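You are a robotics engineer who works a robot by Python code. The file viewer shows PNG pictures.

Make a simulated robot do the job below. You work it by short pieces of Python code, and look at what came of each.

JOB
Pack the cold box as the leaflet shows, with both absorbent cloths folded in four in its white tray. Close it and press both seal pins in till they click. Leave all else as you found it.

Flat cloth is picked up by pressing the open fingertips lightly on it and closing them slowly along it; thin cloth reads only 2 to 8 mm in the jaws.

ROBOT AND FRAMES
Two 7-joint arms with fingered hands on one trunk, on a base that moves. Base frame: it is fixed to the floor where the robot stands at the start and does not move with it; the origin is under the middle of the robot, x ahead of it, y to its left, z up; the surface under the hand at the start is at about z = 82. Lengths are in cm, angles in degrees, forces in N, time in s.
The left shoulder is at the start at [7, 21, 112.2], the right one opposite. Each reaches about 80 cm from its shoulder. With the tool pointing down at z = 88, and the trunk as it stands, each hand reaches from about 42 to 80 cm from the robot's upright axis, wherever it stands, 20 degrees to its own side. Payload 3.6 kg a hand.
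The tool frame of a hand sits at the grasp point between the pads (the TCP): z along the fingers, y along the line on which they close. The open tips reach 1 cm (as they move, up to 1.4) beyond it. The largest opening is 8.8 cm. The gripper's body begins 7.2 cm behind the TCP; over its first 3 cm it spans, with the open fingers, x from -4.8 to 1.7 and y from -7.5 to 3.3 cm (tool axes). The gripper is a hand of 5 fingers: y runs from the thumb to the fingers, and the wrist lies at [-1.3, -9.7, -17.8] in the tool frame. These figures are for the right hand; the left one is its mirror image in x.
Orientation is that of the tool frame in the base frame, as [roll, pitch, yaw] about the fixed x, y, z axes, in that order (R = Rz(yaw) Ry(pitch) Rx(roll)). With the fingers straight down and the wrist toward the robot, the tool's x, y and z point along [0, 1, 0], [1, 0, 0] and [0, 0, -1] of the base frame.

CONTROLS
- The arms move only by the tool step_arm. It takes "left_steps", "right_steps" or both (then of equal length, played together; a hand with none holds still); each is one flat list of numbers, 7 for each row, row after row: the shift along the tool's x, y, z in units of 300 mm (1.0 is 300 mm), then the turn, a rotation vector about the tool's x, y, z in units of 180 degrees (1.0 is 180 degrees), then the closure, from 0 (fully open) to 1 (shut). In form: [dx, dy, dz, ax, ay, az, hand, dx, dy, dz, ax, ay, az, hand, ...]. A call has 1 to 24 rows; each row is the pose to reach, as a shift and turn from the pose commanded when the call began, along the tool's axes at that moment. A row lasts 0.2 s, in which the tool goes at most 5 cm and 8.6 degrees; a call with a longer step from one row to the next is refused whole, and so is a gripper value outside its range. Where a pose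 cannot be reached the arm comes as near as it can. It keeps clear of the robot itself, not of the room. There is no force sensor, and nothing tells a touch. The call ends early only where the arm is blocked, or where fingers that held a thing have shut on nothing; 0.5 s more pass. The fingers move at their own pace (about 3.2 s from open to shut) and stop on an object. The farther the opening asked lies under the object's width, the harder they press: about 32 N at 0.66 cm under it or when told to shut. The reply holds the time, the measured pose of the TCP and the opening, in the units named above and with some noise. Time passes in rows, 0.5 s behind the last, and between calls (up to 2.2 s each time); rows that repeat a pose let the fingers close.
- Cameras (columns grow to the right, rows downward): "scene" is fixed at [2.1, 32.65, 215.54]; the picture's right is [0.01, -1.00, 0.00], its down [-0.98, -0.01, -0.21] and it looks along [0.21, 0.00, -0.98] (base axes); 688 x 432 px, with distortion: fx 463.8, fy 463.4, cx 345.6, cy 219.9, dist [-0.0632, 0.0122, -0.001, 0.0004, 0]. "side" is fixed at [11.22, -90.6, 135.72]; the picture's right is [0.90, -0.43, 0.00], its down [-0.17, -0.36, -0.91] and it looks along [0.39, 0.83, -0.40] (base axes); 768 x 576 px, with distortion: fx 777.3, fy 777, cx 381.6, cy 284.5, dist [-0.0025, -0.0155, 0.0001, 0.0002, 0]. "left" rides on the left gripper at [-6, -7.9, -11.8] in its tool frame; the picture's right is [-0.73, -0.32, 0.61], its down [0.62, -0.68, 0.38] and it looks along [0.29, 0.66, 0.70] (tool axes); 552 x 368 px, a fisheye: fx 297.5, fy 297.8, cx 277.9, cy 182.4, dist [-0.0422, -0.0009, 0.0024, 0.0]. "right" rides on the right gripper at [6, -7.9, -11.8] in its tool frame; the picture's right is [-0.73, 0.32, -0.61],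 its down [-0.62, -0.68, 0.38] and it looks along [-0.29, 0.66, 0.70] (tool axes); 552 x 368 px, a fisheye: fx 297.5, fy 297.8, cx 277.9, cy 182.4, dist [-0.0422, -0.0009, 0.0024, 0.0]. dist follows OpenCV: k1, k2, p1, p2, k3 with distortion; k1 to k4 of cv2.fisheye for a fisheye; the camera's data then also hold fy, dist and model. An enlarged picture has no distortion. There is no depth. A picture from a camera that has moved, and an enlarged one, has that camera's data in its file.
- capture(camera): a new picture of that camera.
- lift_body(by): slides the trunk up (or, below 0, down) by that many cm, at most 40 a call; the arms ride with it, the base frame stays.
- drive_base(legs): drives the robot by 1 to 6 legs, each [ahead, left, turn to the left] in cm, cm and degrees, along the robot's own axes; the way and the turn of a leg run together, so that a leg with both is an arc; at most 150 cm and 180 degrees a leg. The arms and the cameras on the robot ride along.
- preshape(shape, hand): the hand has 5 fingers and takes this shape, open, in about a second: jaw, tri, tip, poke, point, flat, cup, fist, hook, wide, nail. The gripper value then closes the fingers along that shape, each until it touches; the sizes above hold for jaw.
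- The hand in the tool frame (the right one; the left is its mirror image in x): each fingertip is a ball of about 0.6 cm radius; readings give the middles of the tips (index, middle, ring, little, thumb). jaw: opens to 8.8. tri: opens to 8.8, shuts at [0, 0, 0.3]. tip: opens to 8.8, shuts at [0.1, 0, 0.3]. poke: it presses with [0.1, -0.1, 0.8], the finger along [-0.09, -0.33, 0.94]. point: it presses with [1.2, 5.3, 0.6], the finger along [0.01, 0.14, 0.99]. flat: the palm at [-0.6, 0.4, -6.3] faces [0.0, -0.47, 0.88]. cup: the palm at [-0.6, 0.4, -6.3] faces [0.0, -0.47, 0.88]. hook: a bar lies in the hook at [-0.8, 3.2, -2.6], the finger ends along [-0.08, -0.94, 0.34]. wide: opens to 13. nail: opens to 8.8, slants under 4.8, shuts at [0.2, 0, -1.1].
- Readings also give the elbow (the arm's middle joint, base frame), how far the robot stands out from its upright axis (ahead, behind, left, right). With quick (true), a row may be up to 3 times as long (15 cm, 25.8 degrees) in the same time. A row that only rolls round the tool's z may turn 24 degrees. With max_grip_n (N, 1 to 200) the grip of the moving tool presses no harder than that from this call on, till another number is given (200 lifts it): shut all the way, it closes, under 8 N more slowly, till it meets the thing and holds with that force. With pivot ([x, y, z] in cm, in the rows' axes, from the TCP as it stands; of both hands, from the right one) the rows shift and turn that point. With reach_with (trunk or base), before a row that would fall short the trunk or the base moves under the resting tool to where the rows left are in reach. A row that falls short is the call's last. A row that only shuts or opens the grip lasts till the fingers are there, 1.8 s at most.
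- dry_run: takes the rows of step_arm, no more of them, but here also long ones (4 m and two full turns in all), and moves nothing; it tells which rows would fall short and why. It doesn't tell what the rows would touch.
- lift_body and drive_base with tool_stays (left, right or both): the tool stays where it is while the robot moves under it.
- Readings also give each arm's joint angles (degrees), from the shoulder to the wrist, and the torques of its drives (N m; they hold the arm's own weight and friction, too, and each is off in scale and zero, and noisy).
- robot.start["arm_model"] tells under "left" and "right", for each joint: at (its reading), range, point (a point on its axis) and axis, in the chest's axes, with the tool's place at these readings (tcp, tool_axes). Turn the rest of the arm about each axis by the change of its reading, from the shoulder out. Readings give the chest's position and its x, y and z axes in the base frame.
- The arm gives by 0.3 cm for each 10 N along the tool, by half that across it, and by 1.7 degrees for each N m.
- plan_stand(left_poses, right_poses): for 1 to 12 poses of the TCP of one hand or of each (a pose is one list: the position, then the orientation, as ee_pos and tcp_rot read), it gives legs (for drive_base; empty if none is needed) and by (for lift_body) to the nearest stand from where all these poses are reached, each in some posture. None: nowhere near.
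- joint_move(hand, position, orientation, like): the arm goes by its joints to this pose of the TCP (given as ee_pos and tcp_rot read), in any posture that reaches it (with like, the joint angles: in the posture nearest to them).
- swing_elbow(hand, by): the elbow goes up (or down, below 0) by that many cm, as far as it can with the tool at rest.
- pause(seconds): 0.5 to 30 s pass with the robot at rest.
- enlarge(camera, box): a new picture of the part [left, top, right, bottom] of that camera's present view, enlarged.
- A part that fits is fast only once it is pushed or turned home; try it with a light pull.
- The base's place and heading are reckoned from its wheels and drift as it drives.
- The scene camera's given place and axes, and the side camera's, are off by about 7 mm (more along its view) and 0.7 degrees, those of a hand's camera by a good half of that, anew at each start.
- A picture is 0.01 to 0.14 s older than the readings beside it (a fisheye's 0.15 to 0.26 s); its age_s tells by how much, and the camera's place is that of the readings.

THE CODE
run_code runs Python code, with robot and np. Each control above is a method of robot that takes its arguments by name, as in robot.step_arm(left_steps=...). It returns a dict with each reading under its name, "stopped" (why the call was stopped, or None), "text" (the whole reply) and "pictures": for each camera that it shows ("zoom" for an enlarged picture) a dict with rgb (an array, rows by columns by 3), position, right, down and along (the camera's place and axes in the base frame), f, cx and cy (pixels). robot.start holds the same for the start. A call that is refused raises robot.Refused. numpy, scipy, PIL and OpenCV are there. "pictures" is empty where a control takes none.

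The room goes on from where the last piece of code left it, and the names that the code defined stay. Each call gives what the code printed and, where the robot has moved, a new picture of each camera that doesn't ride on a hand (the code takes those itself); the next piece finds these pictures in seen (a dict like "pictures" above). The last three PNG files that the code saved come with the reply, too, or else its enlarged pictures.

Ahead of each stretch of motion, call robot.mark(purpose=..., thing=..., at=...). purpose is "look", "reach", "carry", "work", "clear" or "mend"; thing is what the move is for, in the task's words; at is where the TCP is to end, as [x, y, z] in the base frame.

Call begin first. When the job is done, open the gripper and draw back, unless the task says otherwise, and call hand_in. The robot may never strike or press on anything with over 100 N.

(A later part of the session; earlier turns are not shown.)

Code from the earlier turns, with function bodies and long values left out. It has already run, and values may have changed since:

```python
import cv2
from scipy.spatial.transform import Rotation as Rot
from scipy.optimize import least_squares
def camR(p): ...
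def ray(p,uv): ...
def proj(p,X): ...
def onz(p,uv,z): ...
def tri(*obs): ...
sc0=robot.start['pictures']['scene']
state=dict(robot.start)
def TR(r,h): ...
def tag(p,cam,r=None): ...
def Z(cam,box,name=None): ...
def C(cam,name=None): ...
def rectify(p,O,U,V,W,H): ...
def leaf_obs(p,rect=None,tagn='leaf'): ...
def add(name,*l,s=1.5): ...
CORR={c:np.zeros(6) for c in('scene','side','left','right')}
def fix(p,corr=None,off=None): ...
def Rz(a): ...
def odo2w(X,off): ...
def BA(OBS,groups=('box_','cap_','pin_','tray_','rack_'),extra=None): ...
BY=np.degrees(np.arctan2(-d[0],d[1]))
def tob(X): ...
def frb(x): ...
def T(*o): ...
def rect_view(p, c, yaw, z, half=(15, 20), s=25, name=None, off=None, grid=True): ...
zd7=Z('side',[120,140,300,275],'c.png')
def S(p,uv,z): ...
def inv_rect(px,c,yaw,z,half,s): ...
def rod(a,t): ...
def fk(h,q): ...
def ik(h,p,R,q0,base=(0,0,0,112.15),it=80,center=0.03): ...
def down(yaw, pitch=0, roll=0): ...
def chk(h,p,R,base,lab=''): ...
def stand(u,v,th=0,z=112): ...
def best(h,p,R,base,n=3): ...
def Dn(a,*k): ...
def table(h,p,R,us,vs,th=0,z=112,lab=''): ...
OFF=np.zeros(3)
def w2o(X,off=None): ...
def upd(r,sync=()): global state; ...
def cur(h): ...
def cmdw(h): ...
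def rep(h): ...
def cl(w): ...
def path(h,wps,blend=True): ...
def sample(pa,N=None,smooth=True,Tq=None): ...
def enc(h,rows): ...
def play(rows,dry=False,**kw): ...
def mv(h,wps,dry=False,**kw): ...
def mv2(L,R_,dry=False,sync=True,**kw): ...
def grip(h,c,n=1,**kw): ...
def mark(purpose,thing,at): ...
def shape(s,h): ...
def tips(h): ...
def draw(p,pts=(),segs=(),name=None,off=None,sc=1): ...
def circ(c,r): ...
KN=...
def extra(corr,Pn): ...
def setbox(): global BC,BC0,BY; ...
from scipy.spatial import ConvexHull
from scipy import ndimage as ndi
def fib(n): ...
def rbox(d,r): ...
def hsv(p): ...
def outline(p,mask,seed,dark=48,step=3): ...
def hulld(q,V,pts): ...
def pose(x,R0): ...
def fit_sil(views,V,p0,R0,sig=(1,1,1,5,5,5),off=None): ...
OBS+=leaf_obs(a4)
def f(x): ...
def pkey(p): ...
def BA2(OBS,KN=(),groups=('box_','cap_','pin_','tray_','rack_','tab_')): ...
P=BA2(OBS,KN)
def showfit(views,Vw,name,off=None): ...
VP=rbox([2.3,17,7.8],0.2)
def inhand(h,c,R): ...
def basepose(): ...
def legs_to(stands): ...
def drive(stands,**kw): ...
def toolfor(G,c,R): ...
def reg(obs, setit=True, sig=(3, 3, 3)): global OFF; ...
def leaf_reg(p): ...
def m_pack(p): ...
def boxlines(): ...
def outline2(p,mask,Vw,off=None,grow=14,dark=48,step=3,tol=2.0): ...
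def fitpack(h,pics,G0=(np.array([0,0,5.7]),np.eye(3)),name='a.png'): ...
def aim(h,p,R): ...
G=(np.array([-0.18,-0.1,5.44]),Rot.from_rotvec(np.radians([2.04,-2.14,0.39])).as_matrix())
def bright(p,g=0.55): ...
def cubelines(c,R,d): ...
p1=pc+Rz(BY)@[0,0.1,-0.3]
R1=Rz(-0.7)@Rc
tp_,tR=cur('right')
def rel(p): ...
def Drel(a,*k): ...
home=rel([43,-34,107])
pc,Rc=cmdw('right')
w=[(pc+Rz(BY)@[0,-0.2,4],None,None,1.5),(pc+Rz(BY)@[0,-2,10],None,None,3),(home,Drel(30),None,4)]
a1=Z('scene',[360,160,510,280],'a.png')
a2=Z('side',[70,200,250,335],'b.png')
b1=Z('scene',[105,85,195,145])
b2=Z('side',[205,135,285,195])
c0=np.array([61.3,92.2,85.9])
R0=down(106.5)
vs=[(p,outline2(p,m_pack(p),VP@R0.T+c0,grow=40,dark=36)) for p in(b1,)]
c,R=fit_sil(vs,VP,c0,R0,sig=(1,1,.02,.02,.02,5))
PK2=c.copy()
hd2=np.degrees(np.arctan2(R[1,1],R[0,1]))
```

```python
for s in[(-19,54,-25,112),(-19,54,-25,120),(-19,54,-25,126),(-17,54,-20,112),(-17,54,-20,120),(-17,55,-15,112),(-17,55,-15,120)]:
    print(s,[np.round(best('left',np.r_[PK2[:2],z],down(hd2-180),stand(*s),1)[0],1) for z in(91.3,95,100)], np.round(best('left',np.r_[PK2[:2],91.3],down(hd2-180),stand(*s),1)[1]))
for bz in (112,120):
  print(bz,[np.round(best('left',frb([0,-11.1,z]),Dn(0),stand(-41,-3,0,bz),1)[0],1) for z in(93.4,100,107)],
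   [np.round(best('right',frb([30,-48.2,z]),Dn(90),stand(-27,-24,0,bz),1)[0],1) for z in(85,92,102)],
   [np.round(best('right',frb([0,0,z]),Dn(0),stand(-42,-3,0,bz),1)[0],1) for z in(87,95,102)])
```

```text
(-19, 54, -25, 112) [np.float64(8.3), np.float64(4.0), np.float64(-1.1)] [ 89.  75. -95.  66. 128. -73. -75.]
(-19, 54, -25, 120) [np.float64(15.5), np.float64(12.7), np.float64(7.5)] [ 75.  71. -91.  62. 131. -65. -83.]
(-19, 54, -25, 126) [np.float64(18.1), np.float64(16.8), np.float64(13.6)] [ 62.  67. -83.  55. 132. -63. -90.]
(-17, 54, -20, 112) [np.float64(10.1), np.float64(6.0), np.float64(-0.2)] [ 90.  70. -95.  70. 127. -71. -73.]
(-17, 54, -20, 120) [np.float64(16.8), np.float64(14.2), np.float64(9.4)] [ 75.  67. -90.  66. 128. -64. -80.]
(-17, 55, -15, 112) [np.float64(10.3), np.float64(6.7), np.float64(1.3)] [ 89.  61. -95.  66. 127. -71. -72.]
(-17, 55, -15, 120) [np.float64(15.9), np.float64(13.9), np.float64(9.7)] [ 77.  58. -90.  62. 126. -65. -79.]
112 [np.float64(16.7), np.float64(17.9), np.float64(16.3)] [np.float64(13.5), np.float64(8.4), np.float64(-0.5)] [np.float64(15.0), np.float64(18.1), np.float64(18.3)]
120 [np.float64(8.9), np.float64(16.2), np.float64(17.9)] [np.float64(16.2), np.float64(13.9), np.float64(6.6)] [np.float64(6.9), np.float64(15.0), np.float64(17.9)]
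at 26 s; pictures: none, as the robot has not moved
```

```python
mark('reach','cool pack',np.r_[PK2[:2],91.3])
r=upd(robot.lift_body(by=6),sync=('left','right'))
r=drive([(-19.5,53.5,-22)])
shape('tri','left')
a1=C('left','a.png'); a2=C('right','b.png')
```

```text
legs [[ 11.01  54.12 -21.91]]
base [-19.89  52.62] -21.29158624299762 [52.0, 27.0, 58.0, 58.0]
left box [ 35.07  66.95 105.08] err [0. 0. 0.] [0. 0. 0.] w 8.78 q [104.  85. -95. 126.  71. -69.  44.] elb [ 11.  96. 119.] t 30.4 chestz 118.13
right box [  7.98   5.52 113.07] err [0. 0. 0.] [0. 0. 0.] w 3.38 q [ 144.   87. -121.  117.  102.  -72.    2.] elb [-29.   1. 120.] t 30.4 chestz 118.13
left tri [[-0.77, 4.94, 0.29], [0.71, 5.0, 0.3], [2.08, -0.53, -4.19], [3.09, -0.73, -4.61], [0.03, -5.01, 0.09]] 8.64
at 31 s; pictures: scene, side, a.png, b.png
```

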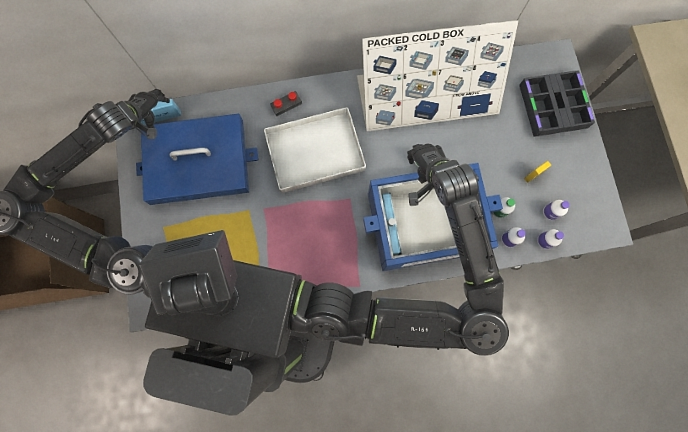

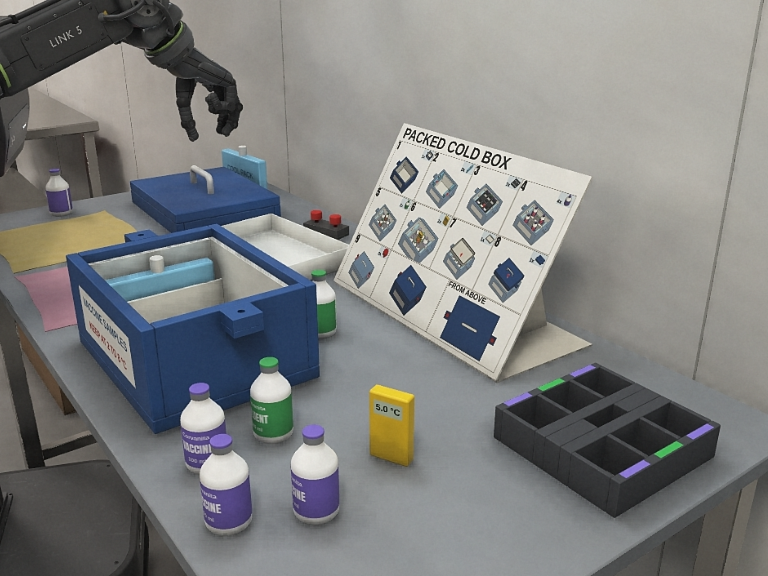

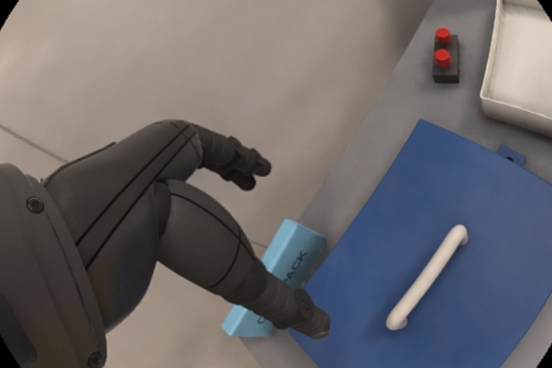

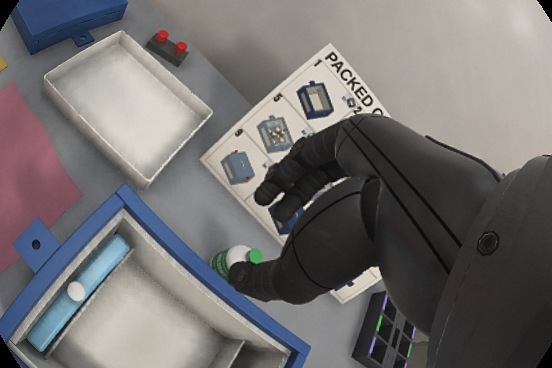

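```python
a3=Z('right',[190,30,400,230]); 
reg(leaf_reg(a3)+[(a2,P['box_holeL'],(35.5,244.5),1)])
a4=Z('left',[350,0,552,368],'c.png')
Rp=down(hd2-180)
w=[(np.r_[PK2[:2],96],Rp,cl(4.2),2.5)]
mv('left',w,dry=True); mv('left',w)
a1=Z('left',[152,100,412,368]); 
draw(a1,tips('left')@Rz(OFF[2]).T*0+odo2w(tips('left'),OFF),[circ(np.r_[PK2[:2],92],.92)]+cubelines(PK2,Rp,[2.3,17,7.8]),'a.png',off=OFF,sc=1.5); a2=Z('side',[190,90,310,200],'b.png')
```

```text
leaf 152 8
OFF [-0.39 -0.07 -0.27] nuis [ 0.01 -0.01 -0.02  0.04  0.04  0.02] res [0.5 0.2 0.2 0.4 0.1 0.1 0.2 0.3 0.2]
10 rows; every row is in reach
left fingertips at the last pose, as now bent (base frame): [[61.9, 87.4, 95.9], [63.3, 87.7, 95.8], [63.1, 93.5, 100.3], [64.0, 93.9, 100.8], [59.9, 97.1, 96.0]]
left box [46.62 76.12 96.04] err [-0.07  0.02  0.04] [-0.03  0.1   0.16] w 4.18 q [ 87.  67. -95.  58. 130. -74. -80.] elb [ 18.  90. 117.] t 34.5 chestz 118.31
at 35 s; pictures: scene, side, c.png, a.png, b.png
```

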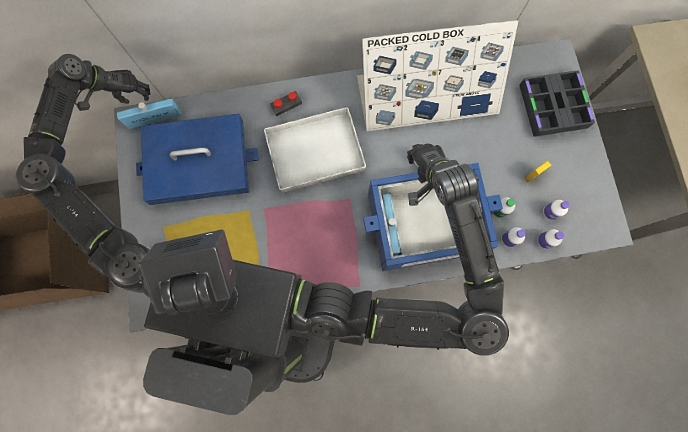

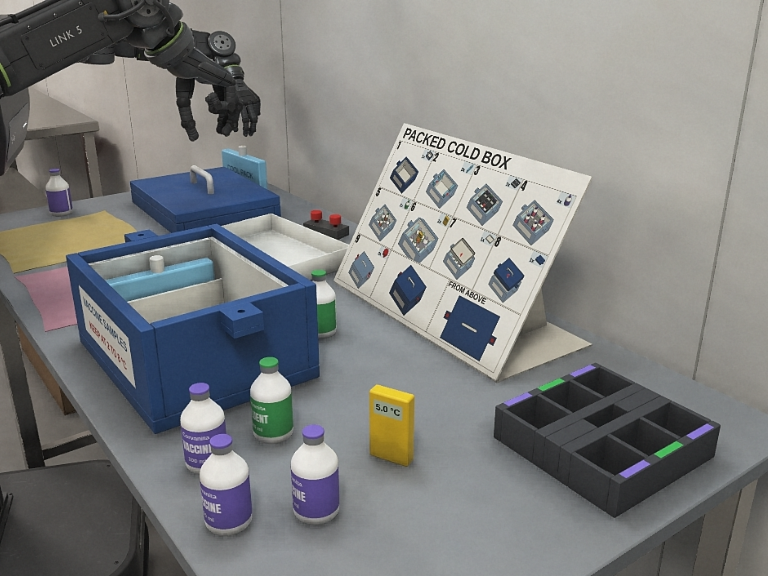

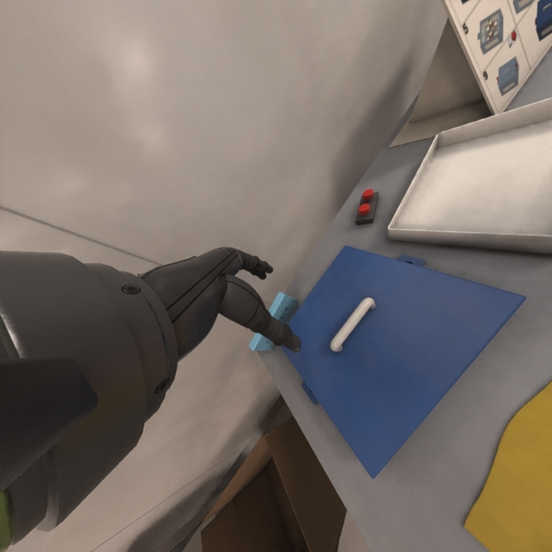

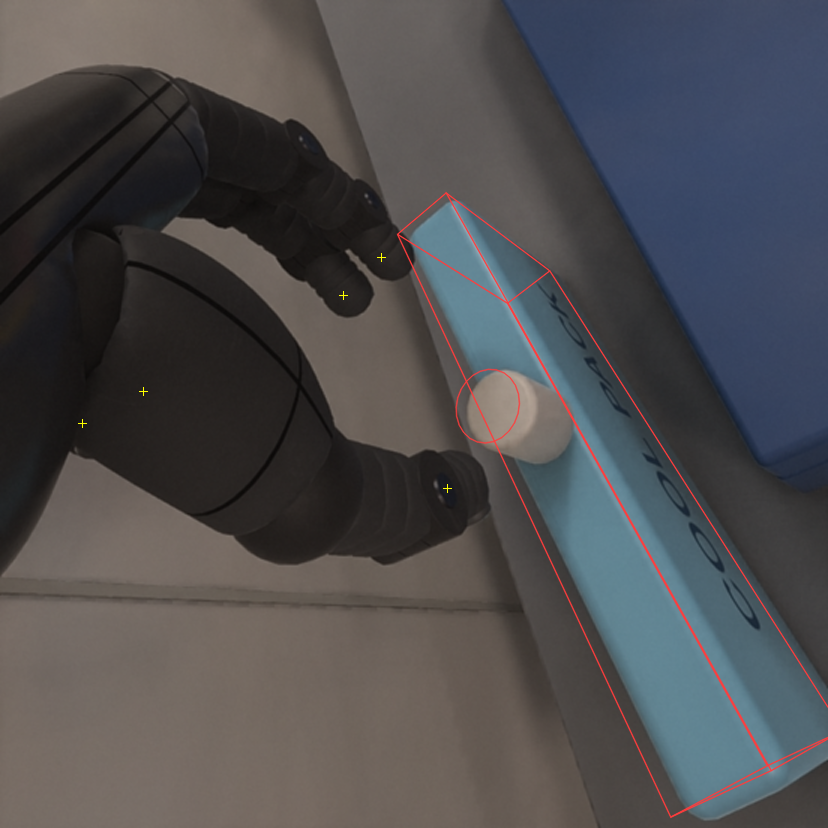

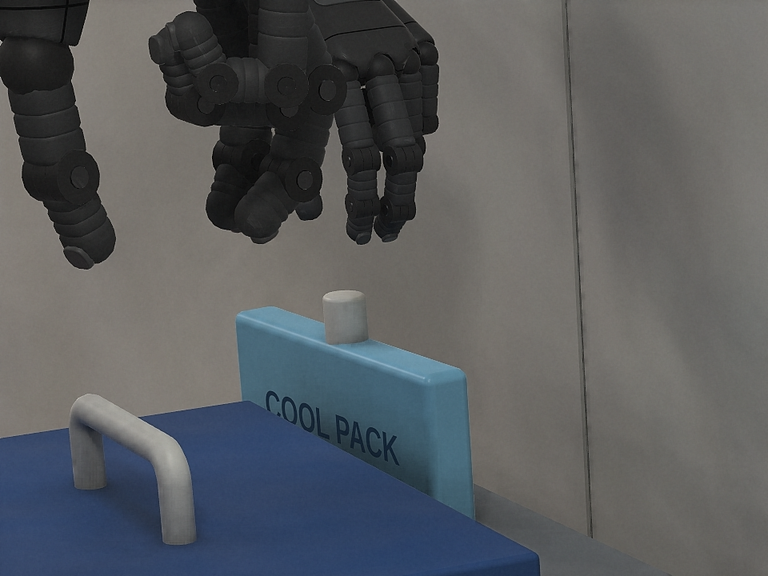

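```python
for p in [o[1] for o in OBS]: p.setdefault('st',0)
l1=Z('left',[150,0,380,150],'a.png'); l2=Z('left',[330,0,552,300],'b.png'); l3=Z('scene',[105,85,265,215],'c.png'); l0=a1; lw=a4; rl=a3
```

```text
at 35 s; pictures: a.png, b.png, c.png
```

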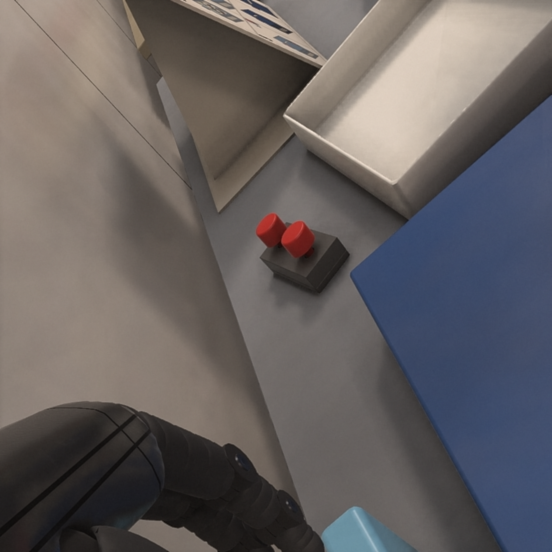

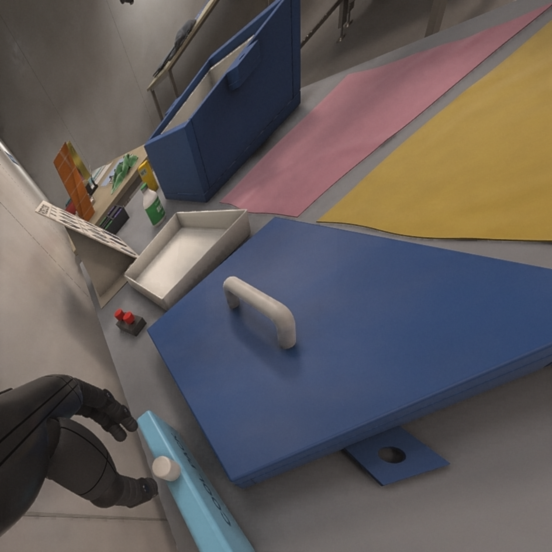

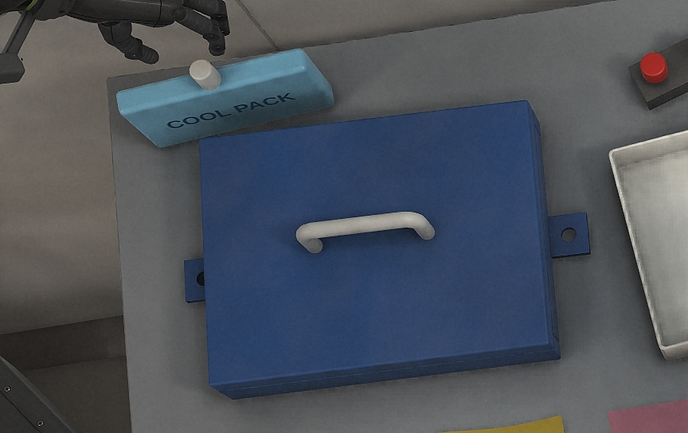

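```python
OFFS={0:np.zeros(3),2:OFF.copy()}
def BA3(OBS,KN=(),groups=('box_','cap_','pin_','tray_','rack_','tab_','lid_')):
    names=sorted({o[0] for o in OBS}); names=[n for n in names if sum(o[0]==n for o in OBS)>1]
    obs=[o for o in OBS if o[0] in names]; cams=list(CORR); sts=[s for s in OFFS if s]
    X0=np.array([tri(*[(fix(o[1],off=OFFS[o[1].get('st',0)]),o[2]) for o in obs if o[0]==n])[0] for n in names])
    pics={id(o[1]):o[1] for o in obs}; idx={k:[i for i,o in enumerate(obs) if id(o[1])==k] for k in pics}
    reps=[]; pk={}
    for k,p in pics.items():
        if p['cam'] in('left','right'):
            j=[i for i,r in enumerate(reps) if np.linalg.norm(r-p['position'])<0.5]
            if not j: reps.append(np.array(p['position'])); j=[len(reps)-1]
            pk[k]=j[0]
    M0=24+3*len(sts); M=M0+6*len(reps)
    ni=np.array([names.index(o[0]) for o in obs]); uv=np.array([o[2] for o in obs]); sg=np.array([o[3] for o in obs])
    def f(x,ret=False):
        corr={c:x[6*i:6*i+6] for i,c in enumerate(cams)}; of={0:np.zeros(3),**{s:x[24+3*i:27+3*i] for i,s in enumerate(sts)}}
        nu=x[M0:M].reshape(-1,6); X=x[M:].reshape(-1,3); e=np.zeros((len(obs),2))
        for k,p in pics.items():
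            cc={p['cam']:corr[p['cam']]+(nu[pk[k]] if k in pk else 0)}
            e[idx[k]]=np.atleast_2d(proj(fix(p,cc,off=of[p.get('st',0)]),X[ni[idx[k]]]))-uv[idx[k]]
        ek=[(proj(fix(p,corr,off=of[st]),odo2w(Xk,of[st]))-u) for p,Xk,u,s,st in KN]
        if ret: return e,np.array(ek)
        res=[(e/sg[:,None]).ravel(),(nu/[.06,.06,.06,.1,.1,.1]).ravel(),x[24:M0]/2]
        for c in cams: res.append(corr[c]/((1 if c in('scene','side') else .55)*np.array([.4,.4,.7,.45,.45,.45])))
        for g in groups:
            z=X[[i for i,n in enumerate(names) if n.startswith(g)],2]
            if len(z)>1: res.append((z-z.mean())/0.08)
        res+=[a/k[3] for a,k in zip(ek,KN)]
        return np.concatenate(res)
    s=least_squares(f,np.r_[np.concatenate([CORR[c] for c in cams]),np.concatenate([OFFS[s] for s in sts]),np.zeros(M-M0),X0.ravel()],loss='soft_l1',f_scale=2,max_nfev=25)
    e,ek=f(s.x,True)
    for i,c in enumerate(cams): CORR[c]=s.x[6*i:6*i+6]; print(c,CORR[c])
    for i,st in enumerate(sts): OFFS[st]=s.x[24+3*i:27+3*i]; print('stand',st,OFFS[st])
    print('nuis max',np.abs(s.x[M0:M].reshape(-1,6)).max(0),'KN',ek.round(0).tolist())
    for o,ee in zip(obs,e):
        if np.hypot(*ee)>2.2*o[3]: print('bad',o[0],o[1]['cam'],ee)
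    return dict(zip(names,s.x[M:].reshape(-1,3)))
KN=[k+(0,) if len(k)==4 else k for k in KN]
for p in(l0,l1,l2,lw,rl): p['st']=2
for p,X,uv,s in leaf_reg(rl):
    n=[k for k in P if P[k] is X][0]; OBS.append((n,p,uv,0.7))
add('lid_FR',(l1,(351,275)),(l2,(147,331)),(l3,(528,100)),(lw,(345,246)),s=1.5)
add('lid_FL',(l2,(232,481)),(l3,(199,139)),s=2)
add('lid_NR',(l2,(275,217)),(l3,(552,341)),(lw,(526,297)),(zd7,(237,320)),s=2)
add('lid_NL',(l3,(210,384)),(lw,(373,477)),(zd7,(42,175)),s=2)
add('lidholeL',(l2,(391.5,454.5)))
add('lidholeR',(l3,(569,235)))
add('pack2cap',(l0,(502/1.5,404/1.5)),(l3,(201,69.5)),(a2,(344,297)),(l2,(163,467)))
add('tray_FL',(l1,(395,184)),(lw,(389,230)),s=2.5); add('tray_FR',(l1,(285,117)),(lw,(438,135)),s=2.5)
add('pin_L',(lw,(364.5,208.5)),s=1); add('pin_R',(lw,(368,193)),s=1)
add('tab_pinkFR',(l2,(222,208))); add('tab_yelFR',(l2,(318,221)),(l3,(562,417)))
add('box_FL',(l2,(190,122)),s=2.5)
tp=tips('left')
KN+=[(l0,tp[0],(257.2,168.5),3,2),(l0,tp[1],(231.2,193.8),3,2),(a2,tp[0],(359,227),3,2),(a2,tp[1],(388,225),3,2),(l3,tp[0],(217,47),2,2),(l3,tp[4],(149,55),2,2)]
P=BA3(OBS,KN); OFF=OFFS[2].copy(); setbox()
for n in P:
    if not n.startswith('leaf'): print(n,P[n],tob(P[n]))
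```

```text
leaf 143 8
scene [-0.06  0.32 -0.39 -0.35  0.36 -0.07]
side [-0.04 -0.15 -0.7   0.47  0.11 -0.05]
left [ 0.31  0.   -0.26 -0.12  0.09 -0.18]
right [ 0.37  0.1   0.25 -0.39  0.14  0.18]
stand 2 [-0.42 -0.04 -0.36]
nuis max [0.06 0.07 0.06 0.1  0.07 0.05] KN [[-3.0, 0.0], [0.0, 1.0], [-1.0, 3.0], [-2.0, -8.0], [2.0, 3.0], [0.0, 0.0], [-0.0, 1.0], [0.0, 0.0], [3.0, 0.0], [-2.0, -2.0], [0.0, -0.0], [1.0, 0.0]]
bad packcap right [ 3.57 -0.48]
bad tab_pinkFR left [-1.51 -4.64]
bad box_FL left [-4.95  5.34]
[29.24  8.87 96.13] 10.532285254800716
box_FL [38.02 25.76 96.1 ] [11.71 15.01 96.1 ]
box_FR [43.46 -3.6  96.09] [ 11.7  -14.85  96.09]
box_NL [15.58 21.42 96.11] [-11.14  14.83  96.11]
box_NR [20.51 -7.88 96.09] [-11.64 -14.87  96.09]
box_holeL [26.17 25.39 96.12] [ 0.   16.8  96.12]
box_holeR [32.31 -7.65 96.14] [  0.   -16.8   96.14]
cap_G1 [48.73  9.28 91.97] [19.23 -3.16 91.97]
cap_G2 [ 33.55 -13.64  91.98] [  0.12 -22.92  91.98]
cap_V1 [ 24.83 -16.04  91.97] [ -8.89 -23.68  91.97]
cap_V2 [ 24.43 -26.73  91.98] [-11.24 -34.12  91.98]
cap_V3 [ 33.14 -29.13  91.97] [ -3.11 -38.07  91.97]
lid_FL [56.76 94.17 86.97] [42.65 78.83 86.97]
lid_FR [61.13 64.59 86.95] [41.54 48.95 86.95]
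lid_NL [33.83 90.73 86.98] [19.47 79.65 86.98]
lid_NR [38.06 61.12 86.99] [18.22 49.76 86.99]
lidholeR [49.71 61.   82.71] [29.65 47.51 82.71]
pack2cap [61.26 92.3  91.89] [46.73 76.17 91.89]
packcap [56.54 -9.05 92.04] [ 23.57 -22.61  92.04]
pin_L [65.18 53.32 86.18] [43.46 37.13 86.18]
pin_R [67.63 48.94 86.19] [45.06 32.38 86.19]
rack_a [ 74.84 -22.83  86.51] [ 39.04 -39.5   86.51]
rack_b [ 78.18 -40.3   86.51] [ 39.13 -57.29  86.51]
rack_c [ 60.43 -43.53  86.5 ] [ 21.09 -57.21  86.5 ]
rack_d [ 57.22 -25.93  86.48] [ 21.15 -39.33  86.48]
tab_boxFR [43.54 -3.4  81.94] [ 11.82 -14.67  81.94]
tab_pinkFR [36.5  30.95 81.88] [11.17 20.38 81.88]
tab_yelFR [32.47 60.81 81.93] [12.67 50.47 81.93]
tray_FL [56.65 56.93 85.85] [35.74 42.24 85.85]
tray_FR [64.03 32.13 85.8 ] [38.45 16.51 85.8 ]
tray_NL [38.02 51.48 85.83] [16.42 40.29 85.83]
tray_NR [45.46 26.64 85.83] [19.2  14.51 85.83]
at 35 s; pictures: none, as the robot has not moved
```

```python
cp=P['pack2cap']; pt,Rt=aim('left',np.r_[cp[:2],91.3],down(hd2-180))
mv('left',[(pt+[0,0,2.2],Rt,None,1.2),(pt,Rt,None,1.2)])
grip('left',1.0,max_grip_n=25)
print(state['left_fingertips'])
a1=Z('left',[152,100,412,368],'a.png')
if 0.9<state['left_width']<1.7:
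    mark('carry','cool pack',frb([0,-11.1,93.4]))
    w=[(pt+[0,0,2.5],None,None,1.0),(pt+[0,0,7.5]+Rz(BY)@[-1,0,0],Dn(-78),None,2),(frb([39,69,105]),Dn(-55),None,2.5),(rel([47,22,108.5]),Drel(0),None,3)]
    mv('left',w,dry=True)
```

```text
left box [46.66 76.14 91.37] err [-0.13 -0.02  0.11] [-0.1  -0.03  0.23] w 4.18 q [ 80.  66. -94.  56. 132. -69. -84.] elb [ 18.  89. 116.] t 36.0 chestz 118.31
left box [46.69 76.16 91.32] err [-0.11 -0.    0.06] [-0.07 -0.12  0.23] w 1.19 q [ 80.  66. -94.  56. 132. -69. -84.] elb [ 18.  89. 116.] t 38.5 chestz 118.31
[[-0.81, 0.94, 0.27], [0.64, 1.17, 0.33], [2.02, -0.59, -5.11], [3.01, -0.72, -5.56], [0.0, -1.35, 0.24]]
16 rows; every row is in reach
left fingertips at the last pose, as now bent (base frame): [[51.2, 68.8, 108.3], [51.8, 70.3, 108.3], [50.3, 72.0, 113.7], [50.3, 72.9, 114.2], [49.2, 70.0, 108.4]]
at 38 s; pictures: scene, side, a.png
```

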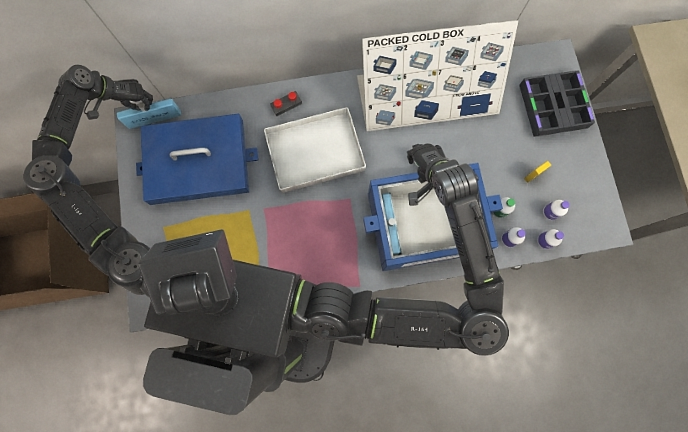

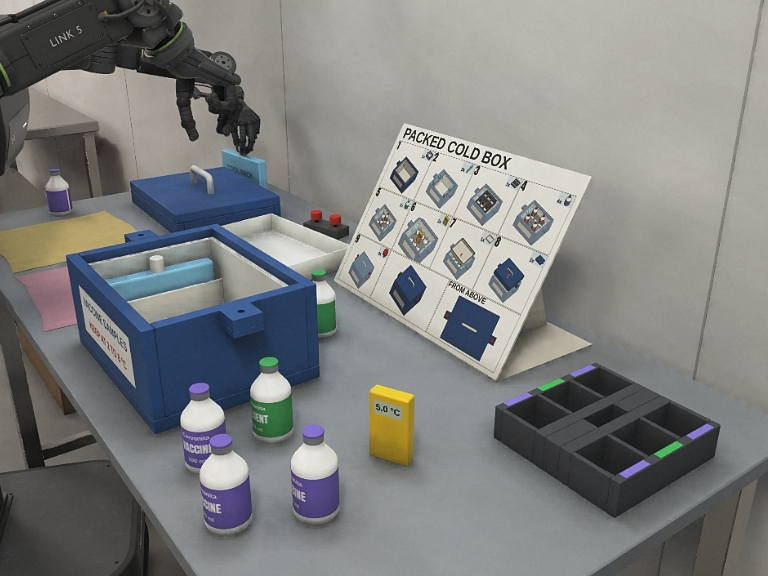

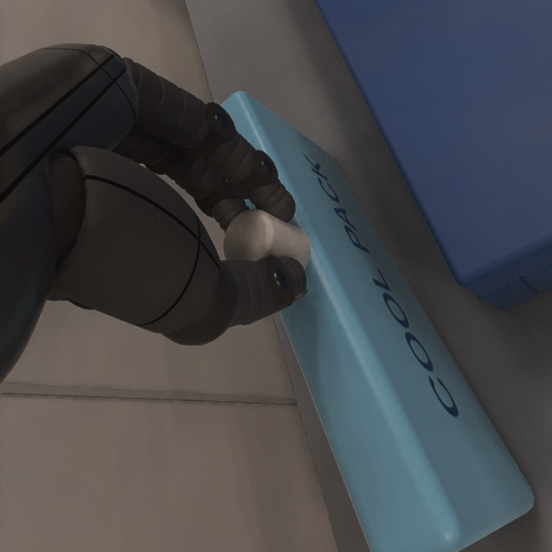

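```python
w[-1]=(rel([45,12,108.5]),Drel(0),None,3)
mv('left',w)
if state['left_width']>0.9 and not state['stopped']:
    r=drive([(-41.5,-3,0)])
a1=C('left','a.png'); a2=C('right','b.png')
```

```text
left box [ 26.37  47.35 108.63] err [-0.14 -0.05  0.13] [0.04 0.2  0.2 ] w 0.97 q [ 124.   46. -109.  131.   74.  -76.   87.] elb [ 20.  81. 130.] t 44.0 chestz 118.15
legs [[-10.87 -59.41  21.8 ]]
base [-40.88  -2.79] -0.3955187448120423 [50.0, 27.0, 48.0, 58.0]
left box [  3.82   9.56 108.54] err [0. 0. 0.] [0. 0. 0.] w 0.97 q [ 124.   46. -109.  131.   74.  -76.   87.] elb [-14.  39. 130.] t 47.7 chestz 118.15
right box [  1.83 -36.26 113.06] err [0. 0. 0.] [0. 0. 0.] w 3.38 q [ 144.   87. -121.  118.  102.  -72.    2.] elb [-30. -54. 121.] t 47.7 chestz 118.15
at 48 s; pictures: scene, side, a.png, b.png
```

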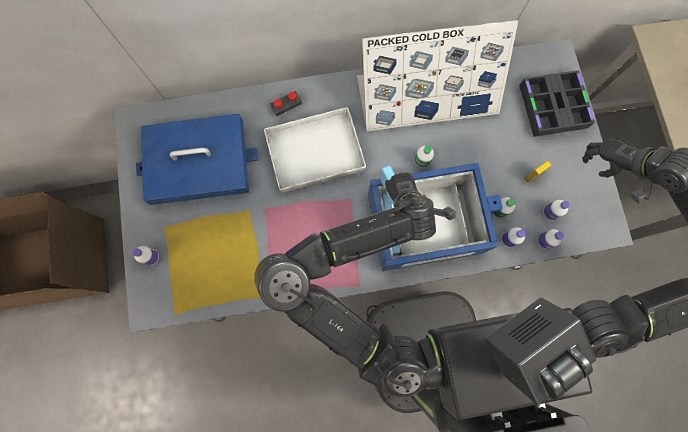

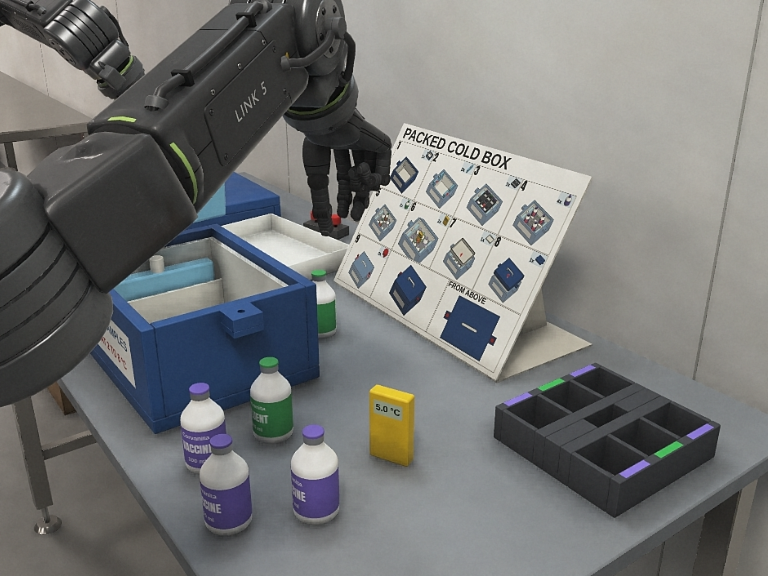

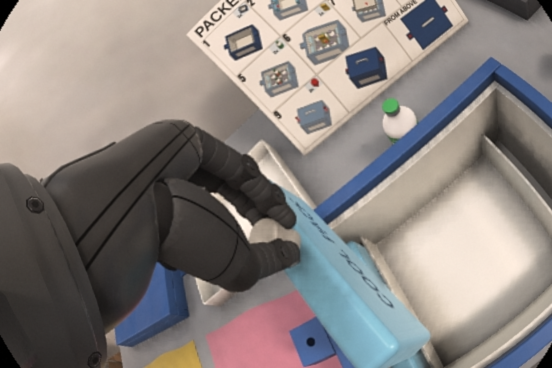

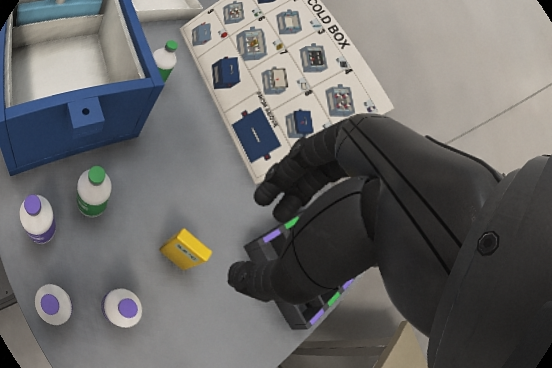

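```python
print(state['left_fingertips'])
def addleaf(p,st):
    p['st']=st; o=leaf_reg(p)
    for q,X,uv,s in o:
        n=[k for k in P if P[k] is X][0]; OBS.append((n,p,uv,0.7))
    return o
r1=Z('right',[170,0,400,190]); l1=Z('left',[185,0,475,165]); 
o=addleaf(r1,3); reg(o+[(a2,P['box_holeR'],(86,112),1),(a2,P['cap_V2'],(50,304),1),(a2,P['cap_V3'],(127.5,309),1)]); OFFS[3]=OFF.copy(); addleaf(l1,3)
l2=Z('left',[220,150,450,368],'a.png'); r2=Z('right',[0,90,230,340],'b.png'); l3=Z('left',[360,40,552,200],'c.png')
```

```text
[[-0.74, 0.72, 0.23], [0.67, 1.43, 0.31], [2.15, -0.35, -5.48], [3.11, -0.54, -5.94], [-0.01, -1.05, 0.2]]
leaf 544 16
OFF [-0.69 -0.39 -0.35] nuis [ 0.02 -0.01 -0.02  0.08  0.05  0.04] res [0.2 0.2 0.2 0.1 0.1 0.1 0.3 0.1 0.  0.1 0.2 0.2 0.1 0.5 0.3 0.1 0.6 0.7 0.8]
leaf 340 17
at 48 s; pictures: a.png, b.png, c.png
```

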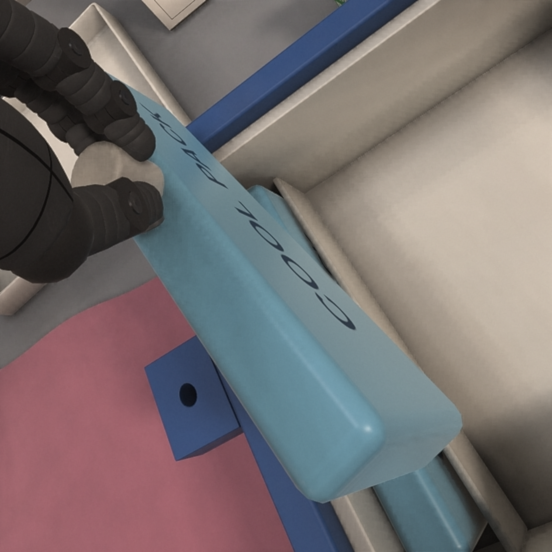

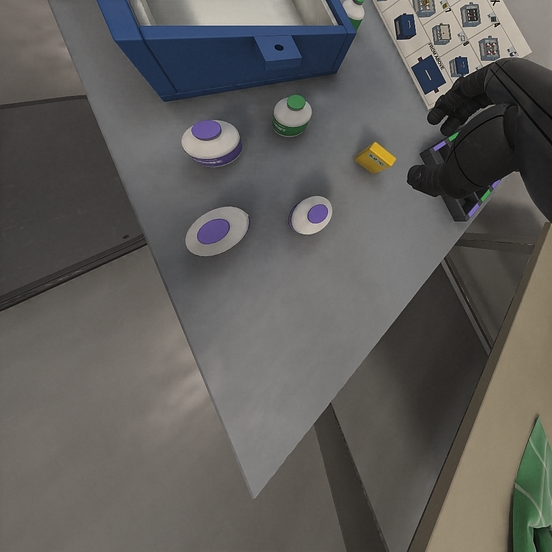

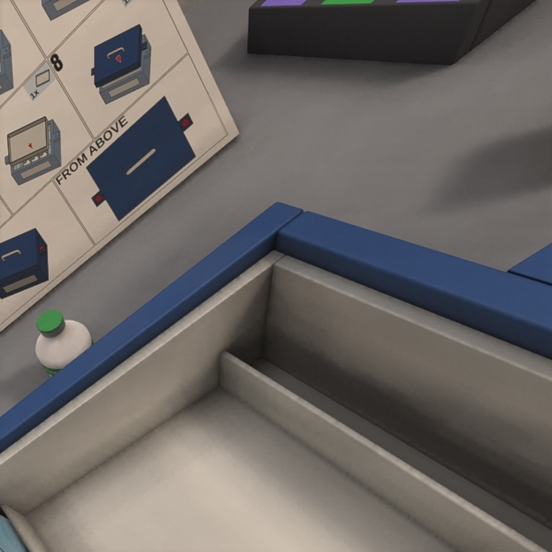

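```python
for p in(l2,r2,l3): p['st']=3
add('box_holeL',(l2,(188.5,395))); add('box_holeR',(r2,(278,47.5)),s=1); add('cap_G1',(l3,(50,320.5))); add('box_FR',(l3,(280,201)),s=2.5)
add('cap_G2',(r2,(296,101)),s=1);add('cap_V1',(r2,(206.5,128.5)),s=1);add('cap_V2',(r2,(213,231)),s=1);add('cap_V3',(r2,(317.5,213.5)),s=1); add('tray_FR',(l2,(95,3)),s=2.5)
P=BA3(OBS,KN); OFF=OFFS[3].copy(); setbox()
s1=Z('scene',[365,150,435,260])
tp_,tR=cur('left')
G=fitpack('left',[l2],(np.array([0.3,0,5.5]),Rot.from_rotvec([0,0,-0.1]).as_matrix()))
draw(bright(s1),[],cubelines(tp_+tR@G[0],tR@G[1],[2.3,17,7.8]),'b.png',off=OFF);
```

```text
scene [-0.1   0.3  -0.38 -0.35  0.36 -0.06]
side [-0.05 -0.16 -0.7   0.46  0.12 -0.04]
left [ 0.3   0.01 -0.24 -0.13  0.13 -0.16]
right [ 0.37  0.11  0.25 -0.35  0.15  0.21]
stand 2 [-0.42 -0.03 -0.38]
stand 3 [-0.73 -0.4  -0.31]
nuis max [0.05 0.07 0.06 0.11 0.08 0.06] KN [[-3.0, 0.0], [0.0, 1.0], [-1.0, 4.0], [-3.0, -8.0], [2.0, 3.0], [1.0, 0.0], [-0.0, 0.0], [-0.0, 0.0], [3.0, 0.0], [-2.0, -2.0], [0.0, -0.0], [1.0, 0.0]]
bad packcap right [ 3.64 -0.52]
bad tab_pinkFR left [-1.59 -4.7 ]
bad box_FL left [-5.06  5.16]
[29.25  8.9  96.13] 10.50325844165787
rms [np.float64(0.73)] [126]
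in hand [1.35 0.2  8.15] [ -2.48  -4.19 -11.51]
centre [  3.59  10.58 100.39] bottom ends [12.1  12.02 96.78] [-4.55  8.6  96.23]
at 48 s; pictures: a.png, b.png
```

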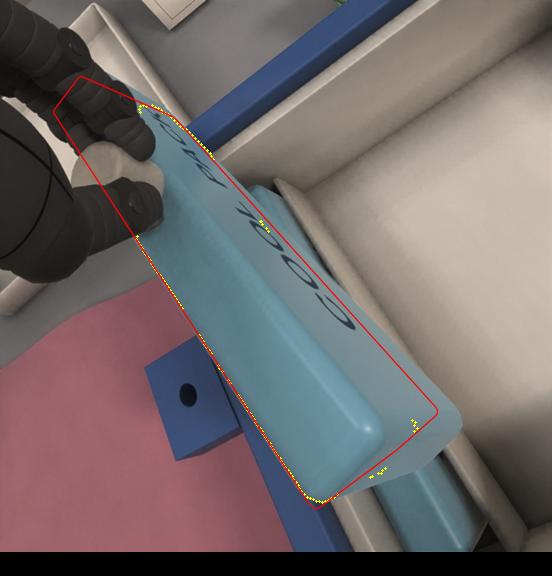

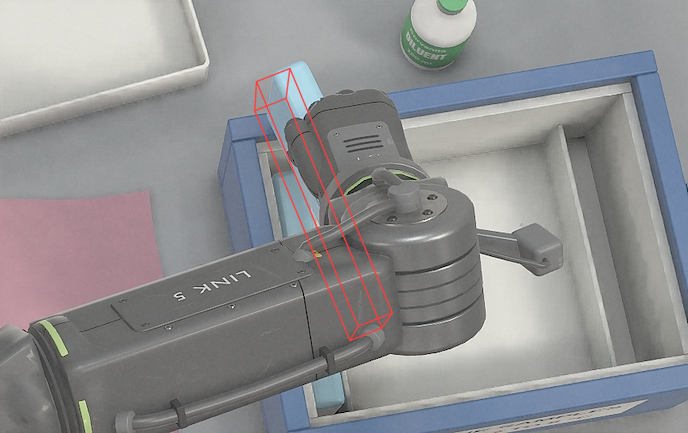

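```python
def edgepts(p,Vw,off,k=6,n=160,inside=None,dark=40):
    q=fix(p,off=off); uv=proj(q,Vw); hl=uv[ConvexHull(uv).vertices]; hl=np.r_[hl,hl[:1]]
    s=np.r_[0,np.cumsum(np.linalg.norm(np.diff(hl,axis=0),axis=1))]; t=np.linspace(0,s[-1],n,endpoint=False)
    f=lambda t:np.c_[np.interp(t%s[-1],s,hl[:,0]),np.interp(t%s[-1],s,hl[:,1])]
    c=f(t); d=f(t+2)-f(t-2); nn=np.c_[d[:,1],-d[:,0]]; nn/=np.linalg.norm(nn,axis=1)[:,None]
    if np.mean(((c-c.mean(0))*nn).sum(1))<0: nn=-nn
    im=cv2.GaussianBlur(p['rgb'].astype(np.float32),(0,0),1.0); H_,W_=im.shape[:2]; out=[]
    r=np.arange(-k-3,k+3.01,0.5)
    for ci,ni in zip(c,nn):
        pp=ci+r[:,None]*ni
        if pp.min()<1 or pp[:,0].max()>W_-2 or pp[:,1].max()>H_-2: continue
        v=np.stack([ndi.map_coordinates(im[...,j],[pp[:,1],pp[:,0]],order=1) for j in range(3)],1)
        g=np.linalg.norm(v[4:]-v[:-4],axis=1); g[:4]=0; g[-4:]=0; i=g.argmax()+2
        vi,vo=v[i-6],v[i+6]
        if g.max()<7 or (vo.max()<dark+25 and np.ptp(vo)<16) or (inside and not inside(vi)) or (inside and inside(vo) and np.linalg.norm(vi-vo)<12): continue
        out.append(pp[i]-0.5*ni)
    return np.array(out)
ispack=lambda v:(v[1]-v[0]>4) and (v[2]-v[0]>8) and (v[2]-v[1]<0.9*(v[1]-v[0])+6) and v.max()>45
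def refine(pics,V,c,R,inside,ks=(8,4),sig=(1,1,1,5,5,5),name='a.png'):
    for k in ks:
        vs=[(p,edgepts(p,V@R.T+c,OFF,k=k,inside=inside)) for p in pics]; vs=[v for v in vs if len(v[1])>5]
        c,R=fit_sil(vs,V,c,R,sig=sig,off=OFF)
    showfit(vs,V@R.T+c,name,off=OFF); return c,R
vs=[(l2,np.array([(138,238),(200,340),(260,437),(300,492),(318,503),(345,496),(385,484),(455,437),(462,420),(452,404),(400,350),(330,276),(255,197),(160,118),(120,82)],float)),(s1,np.array([(272,72),(285,65),(303,62),(312,75)],float))]
c,R=fit_sil(vs,VP,tp_+tR@[0.3,0,5.5],tR,sig=(.5,.5,.3,5,5,10),off=OFF); inhand('left',c,R)
c,R=refine([l2,s1],VP,c,R,ispack); G=inhand('left',c,R)
```

```text
rms [np.float64(0.93), np.float64(0.86)] [15, 4]
in hand [ 0.36 -0.13  5.55] [  3.75  -1.6  -14.12]
rms [np.float64(0.42), np.float64(1.6)] [104, 35]
rms [np.float64(0.41), np.float64(1.37)] [109, 39]
in hand [ 0.38 -0.11  5.61] [  3.42  -1.85 -14.11]
at 48 s; pictures: a.png
```

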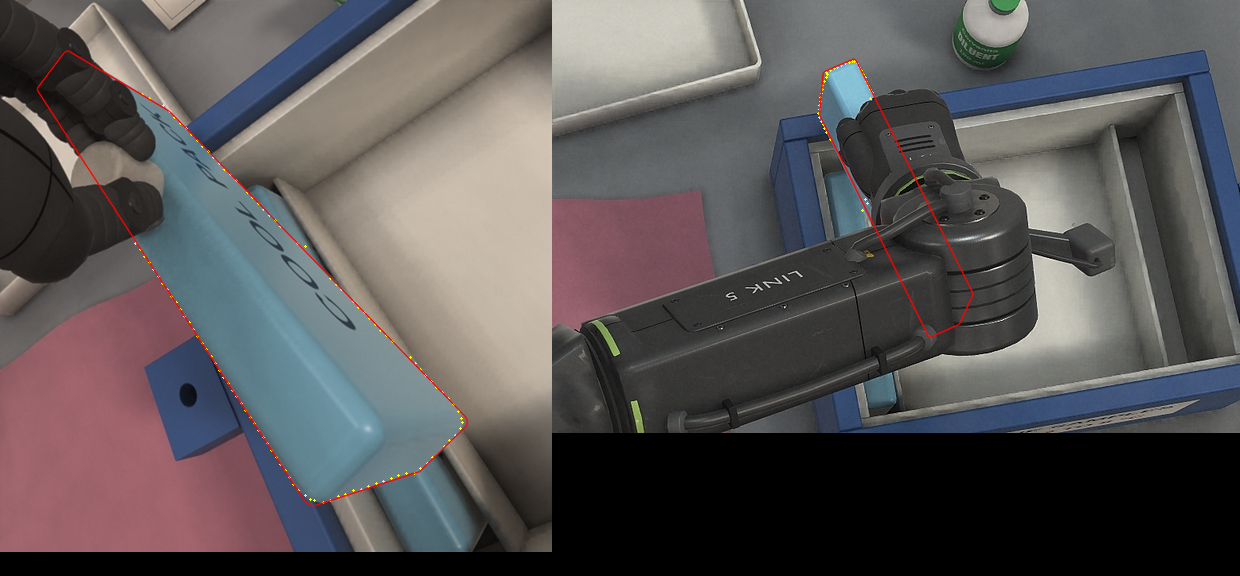

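```python
pt,Rt=toolfor(G,frb([0,-11.1,97.3+3.9]),Dn(0)); print(tob(pt))
w=[(pt+[0,0,0.8],Rt,None,2.5),(pt,Rt,None,1.0)]
mv('left',w,dry=True); mv('left',w); print(state['left_fingertips'])
l2=Z('left',[220,150,450,368]); r2=Z('right',[20,0,200,140]); s1=Z('scene',[440,145,520,255])
tp_,tR=cur('left')
c,R=refine([l2,r2,s1],VP,tp_+tR@G[0],tR@G[1],ispack,ks=(12,6,4)); G=inhand('left',c,R)
print('centre',tob(c),'bottom ends',tob(c+R@[0,8.5,3.9]),tob(c+R@[0,-8.5,3.9]))
l3=Z('left',[300,20,552,368]); draw(l3,[],boxlines(),'b.png',off=OFF,sc=1.5);
```

```text
[ -0.34 -11.63 106.79]
11 rows; every row is in reach
left fingertips at the last pose, as now bent (base frame): [[32.5, -3.1, 106.6], [33.3, -1.7, 106.6], [31.2, -0.4, 112.3], [31.2, 0.6, 112.8], [30.7, -2.3, 106.5]]
left box [ -0.39 -11.8  106.78] err [-0.02 -0.17 -0.01] [-0.14  0.07  0.25] w 1.08 q [ 127.    5. -108.  117.   76.  -68.  103.] elb [ -9.  19. 136.] t 50.4 chestz 118.12
[[-0.74, 0.72, 0.23], [0.8, 1.36, 0.3], [2.15, -0.35, -5.48], [3.11, -0.54, -5.94], [0.12, -1.04, 0.21]]
rms [np.float64(4.26), np.float64(0.7), np.float64(0.89)] [38, 90, 49]
rms [np.float64(0.66), np.float64(0.47), np.float64(0.77)] [77, 119, 58]
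rms [np.float64(0.68), np.float64(0.43), np.float64(0.8)] [87, 124, 58]
in hand [ 0.53 -0.06  5.52] [ 2.07 -0.73 -7.15]
centre [  0.02 -11.15 101.29] bottom ends [  8.56 -12.08  97.57] [ -8.32 -10.09  97.21]
at 50 s; pictures: scene, side, a.png, b.png
```

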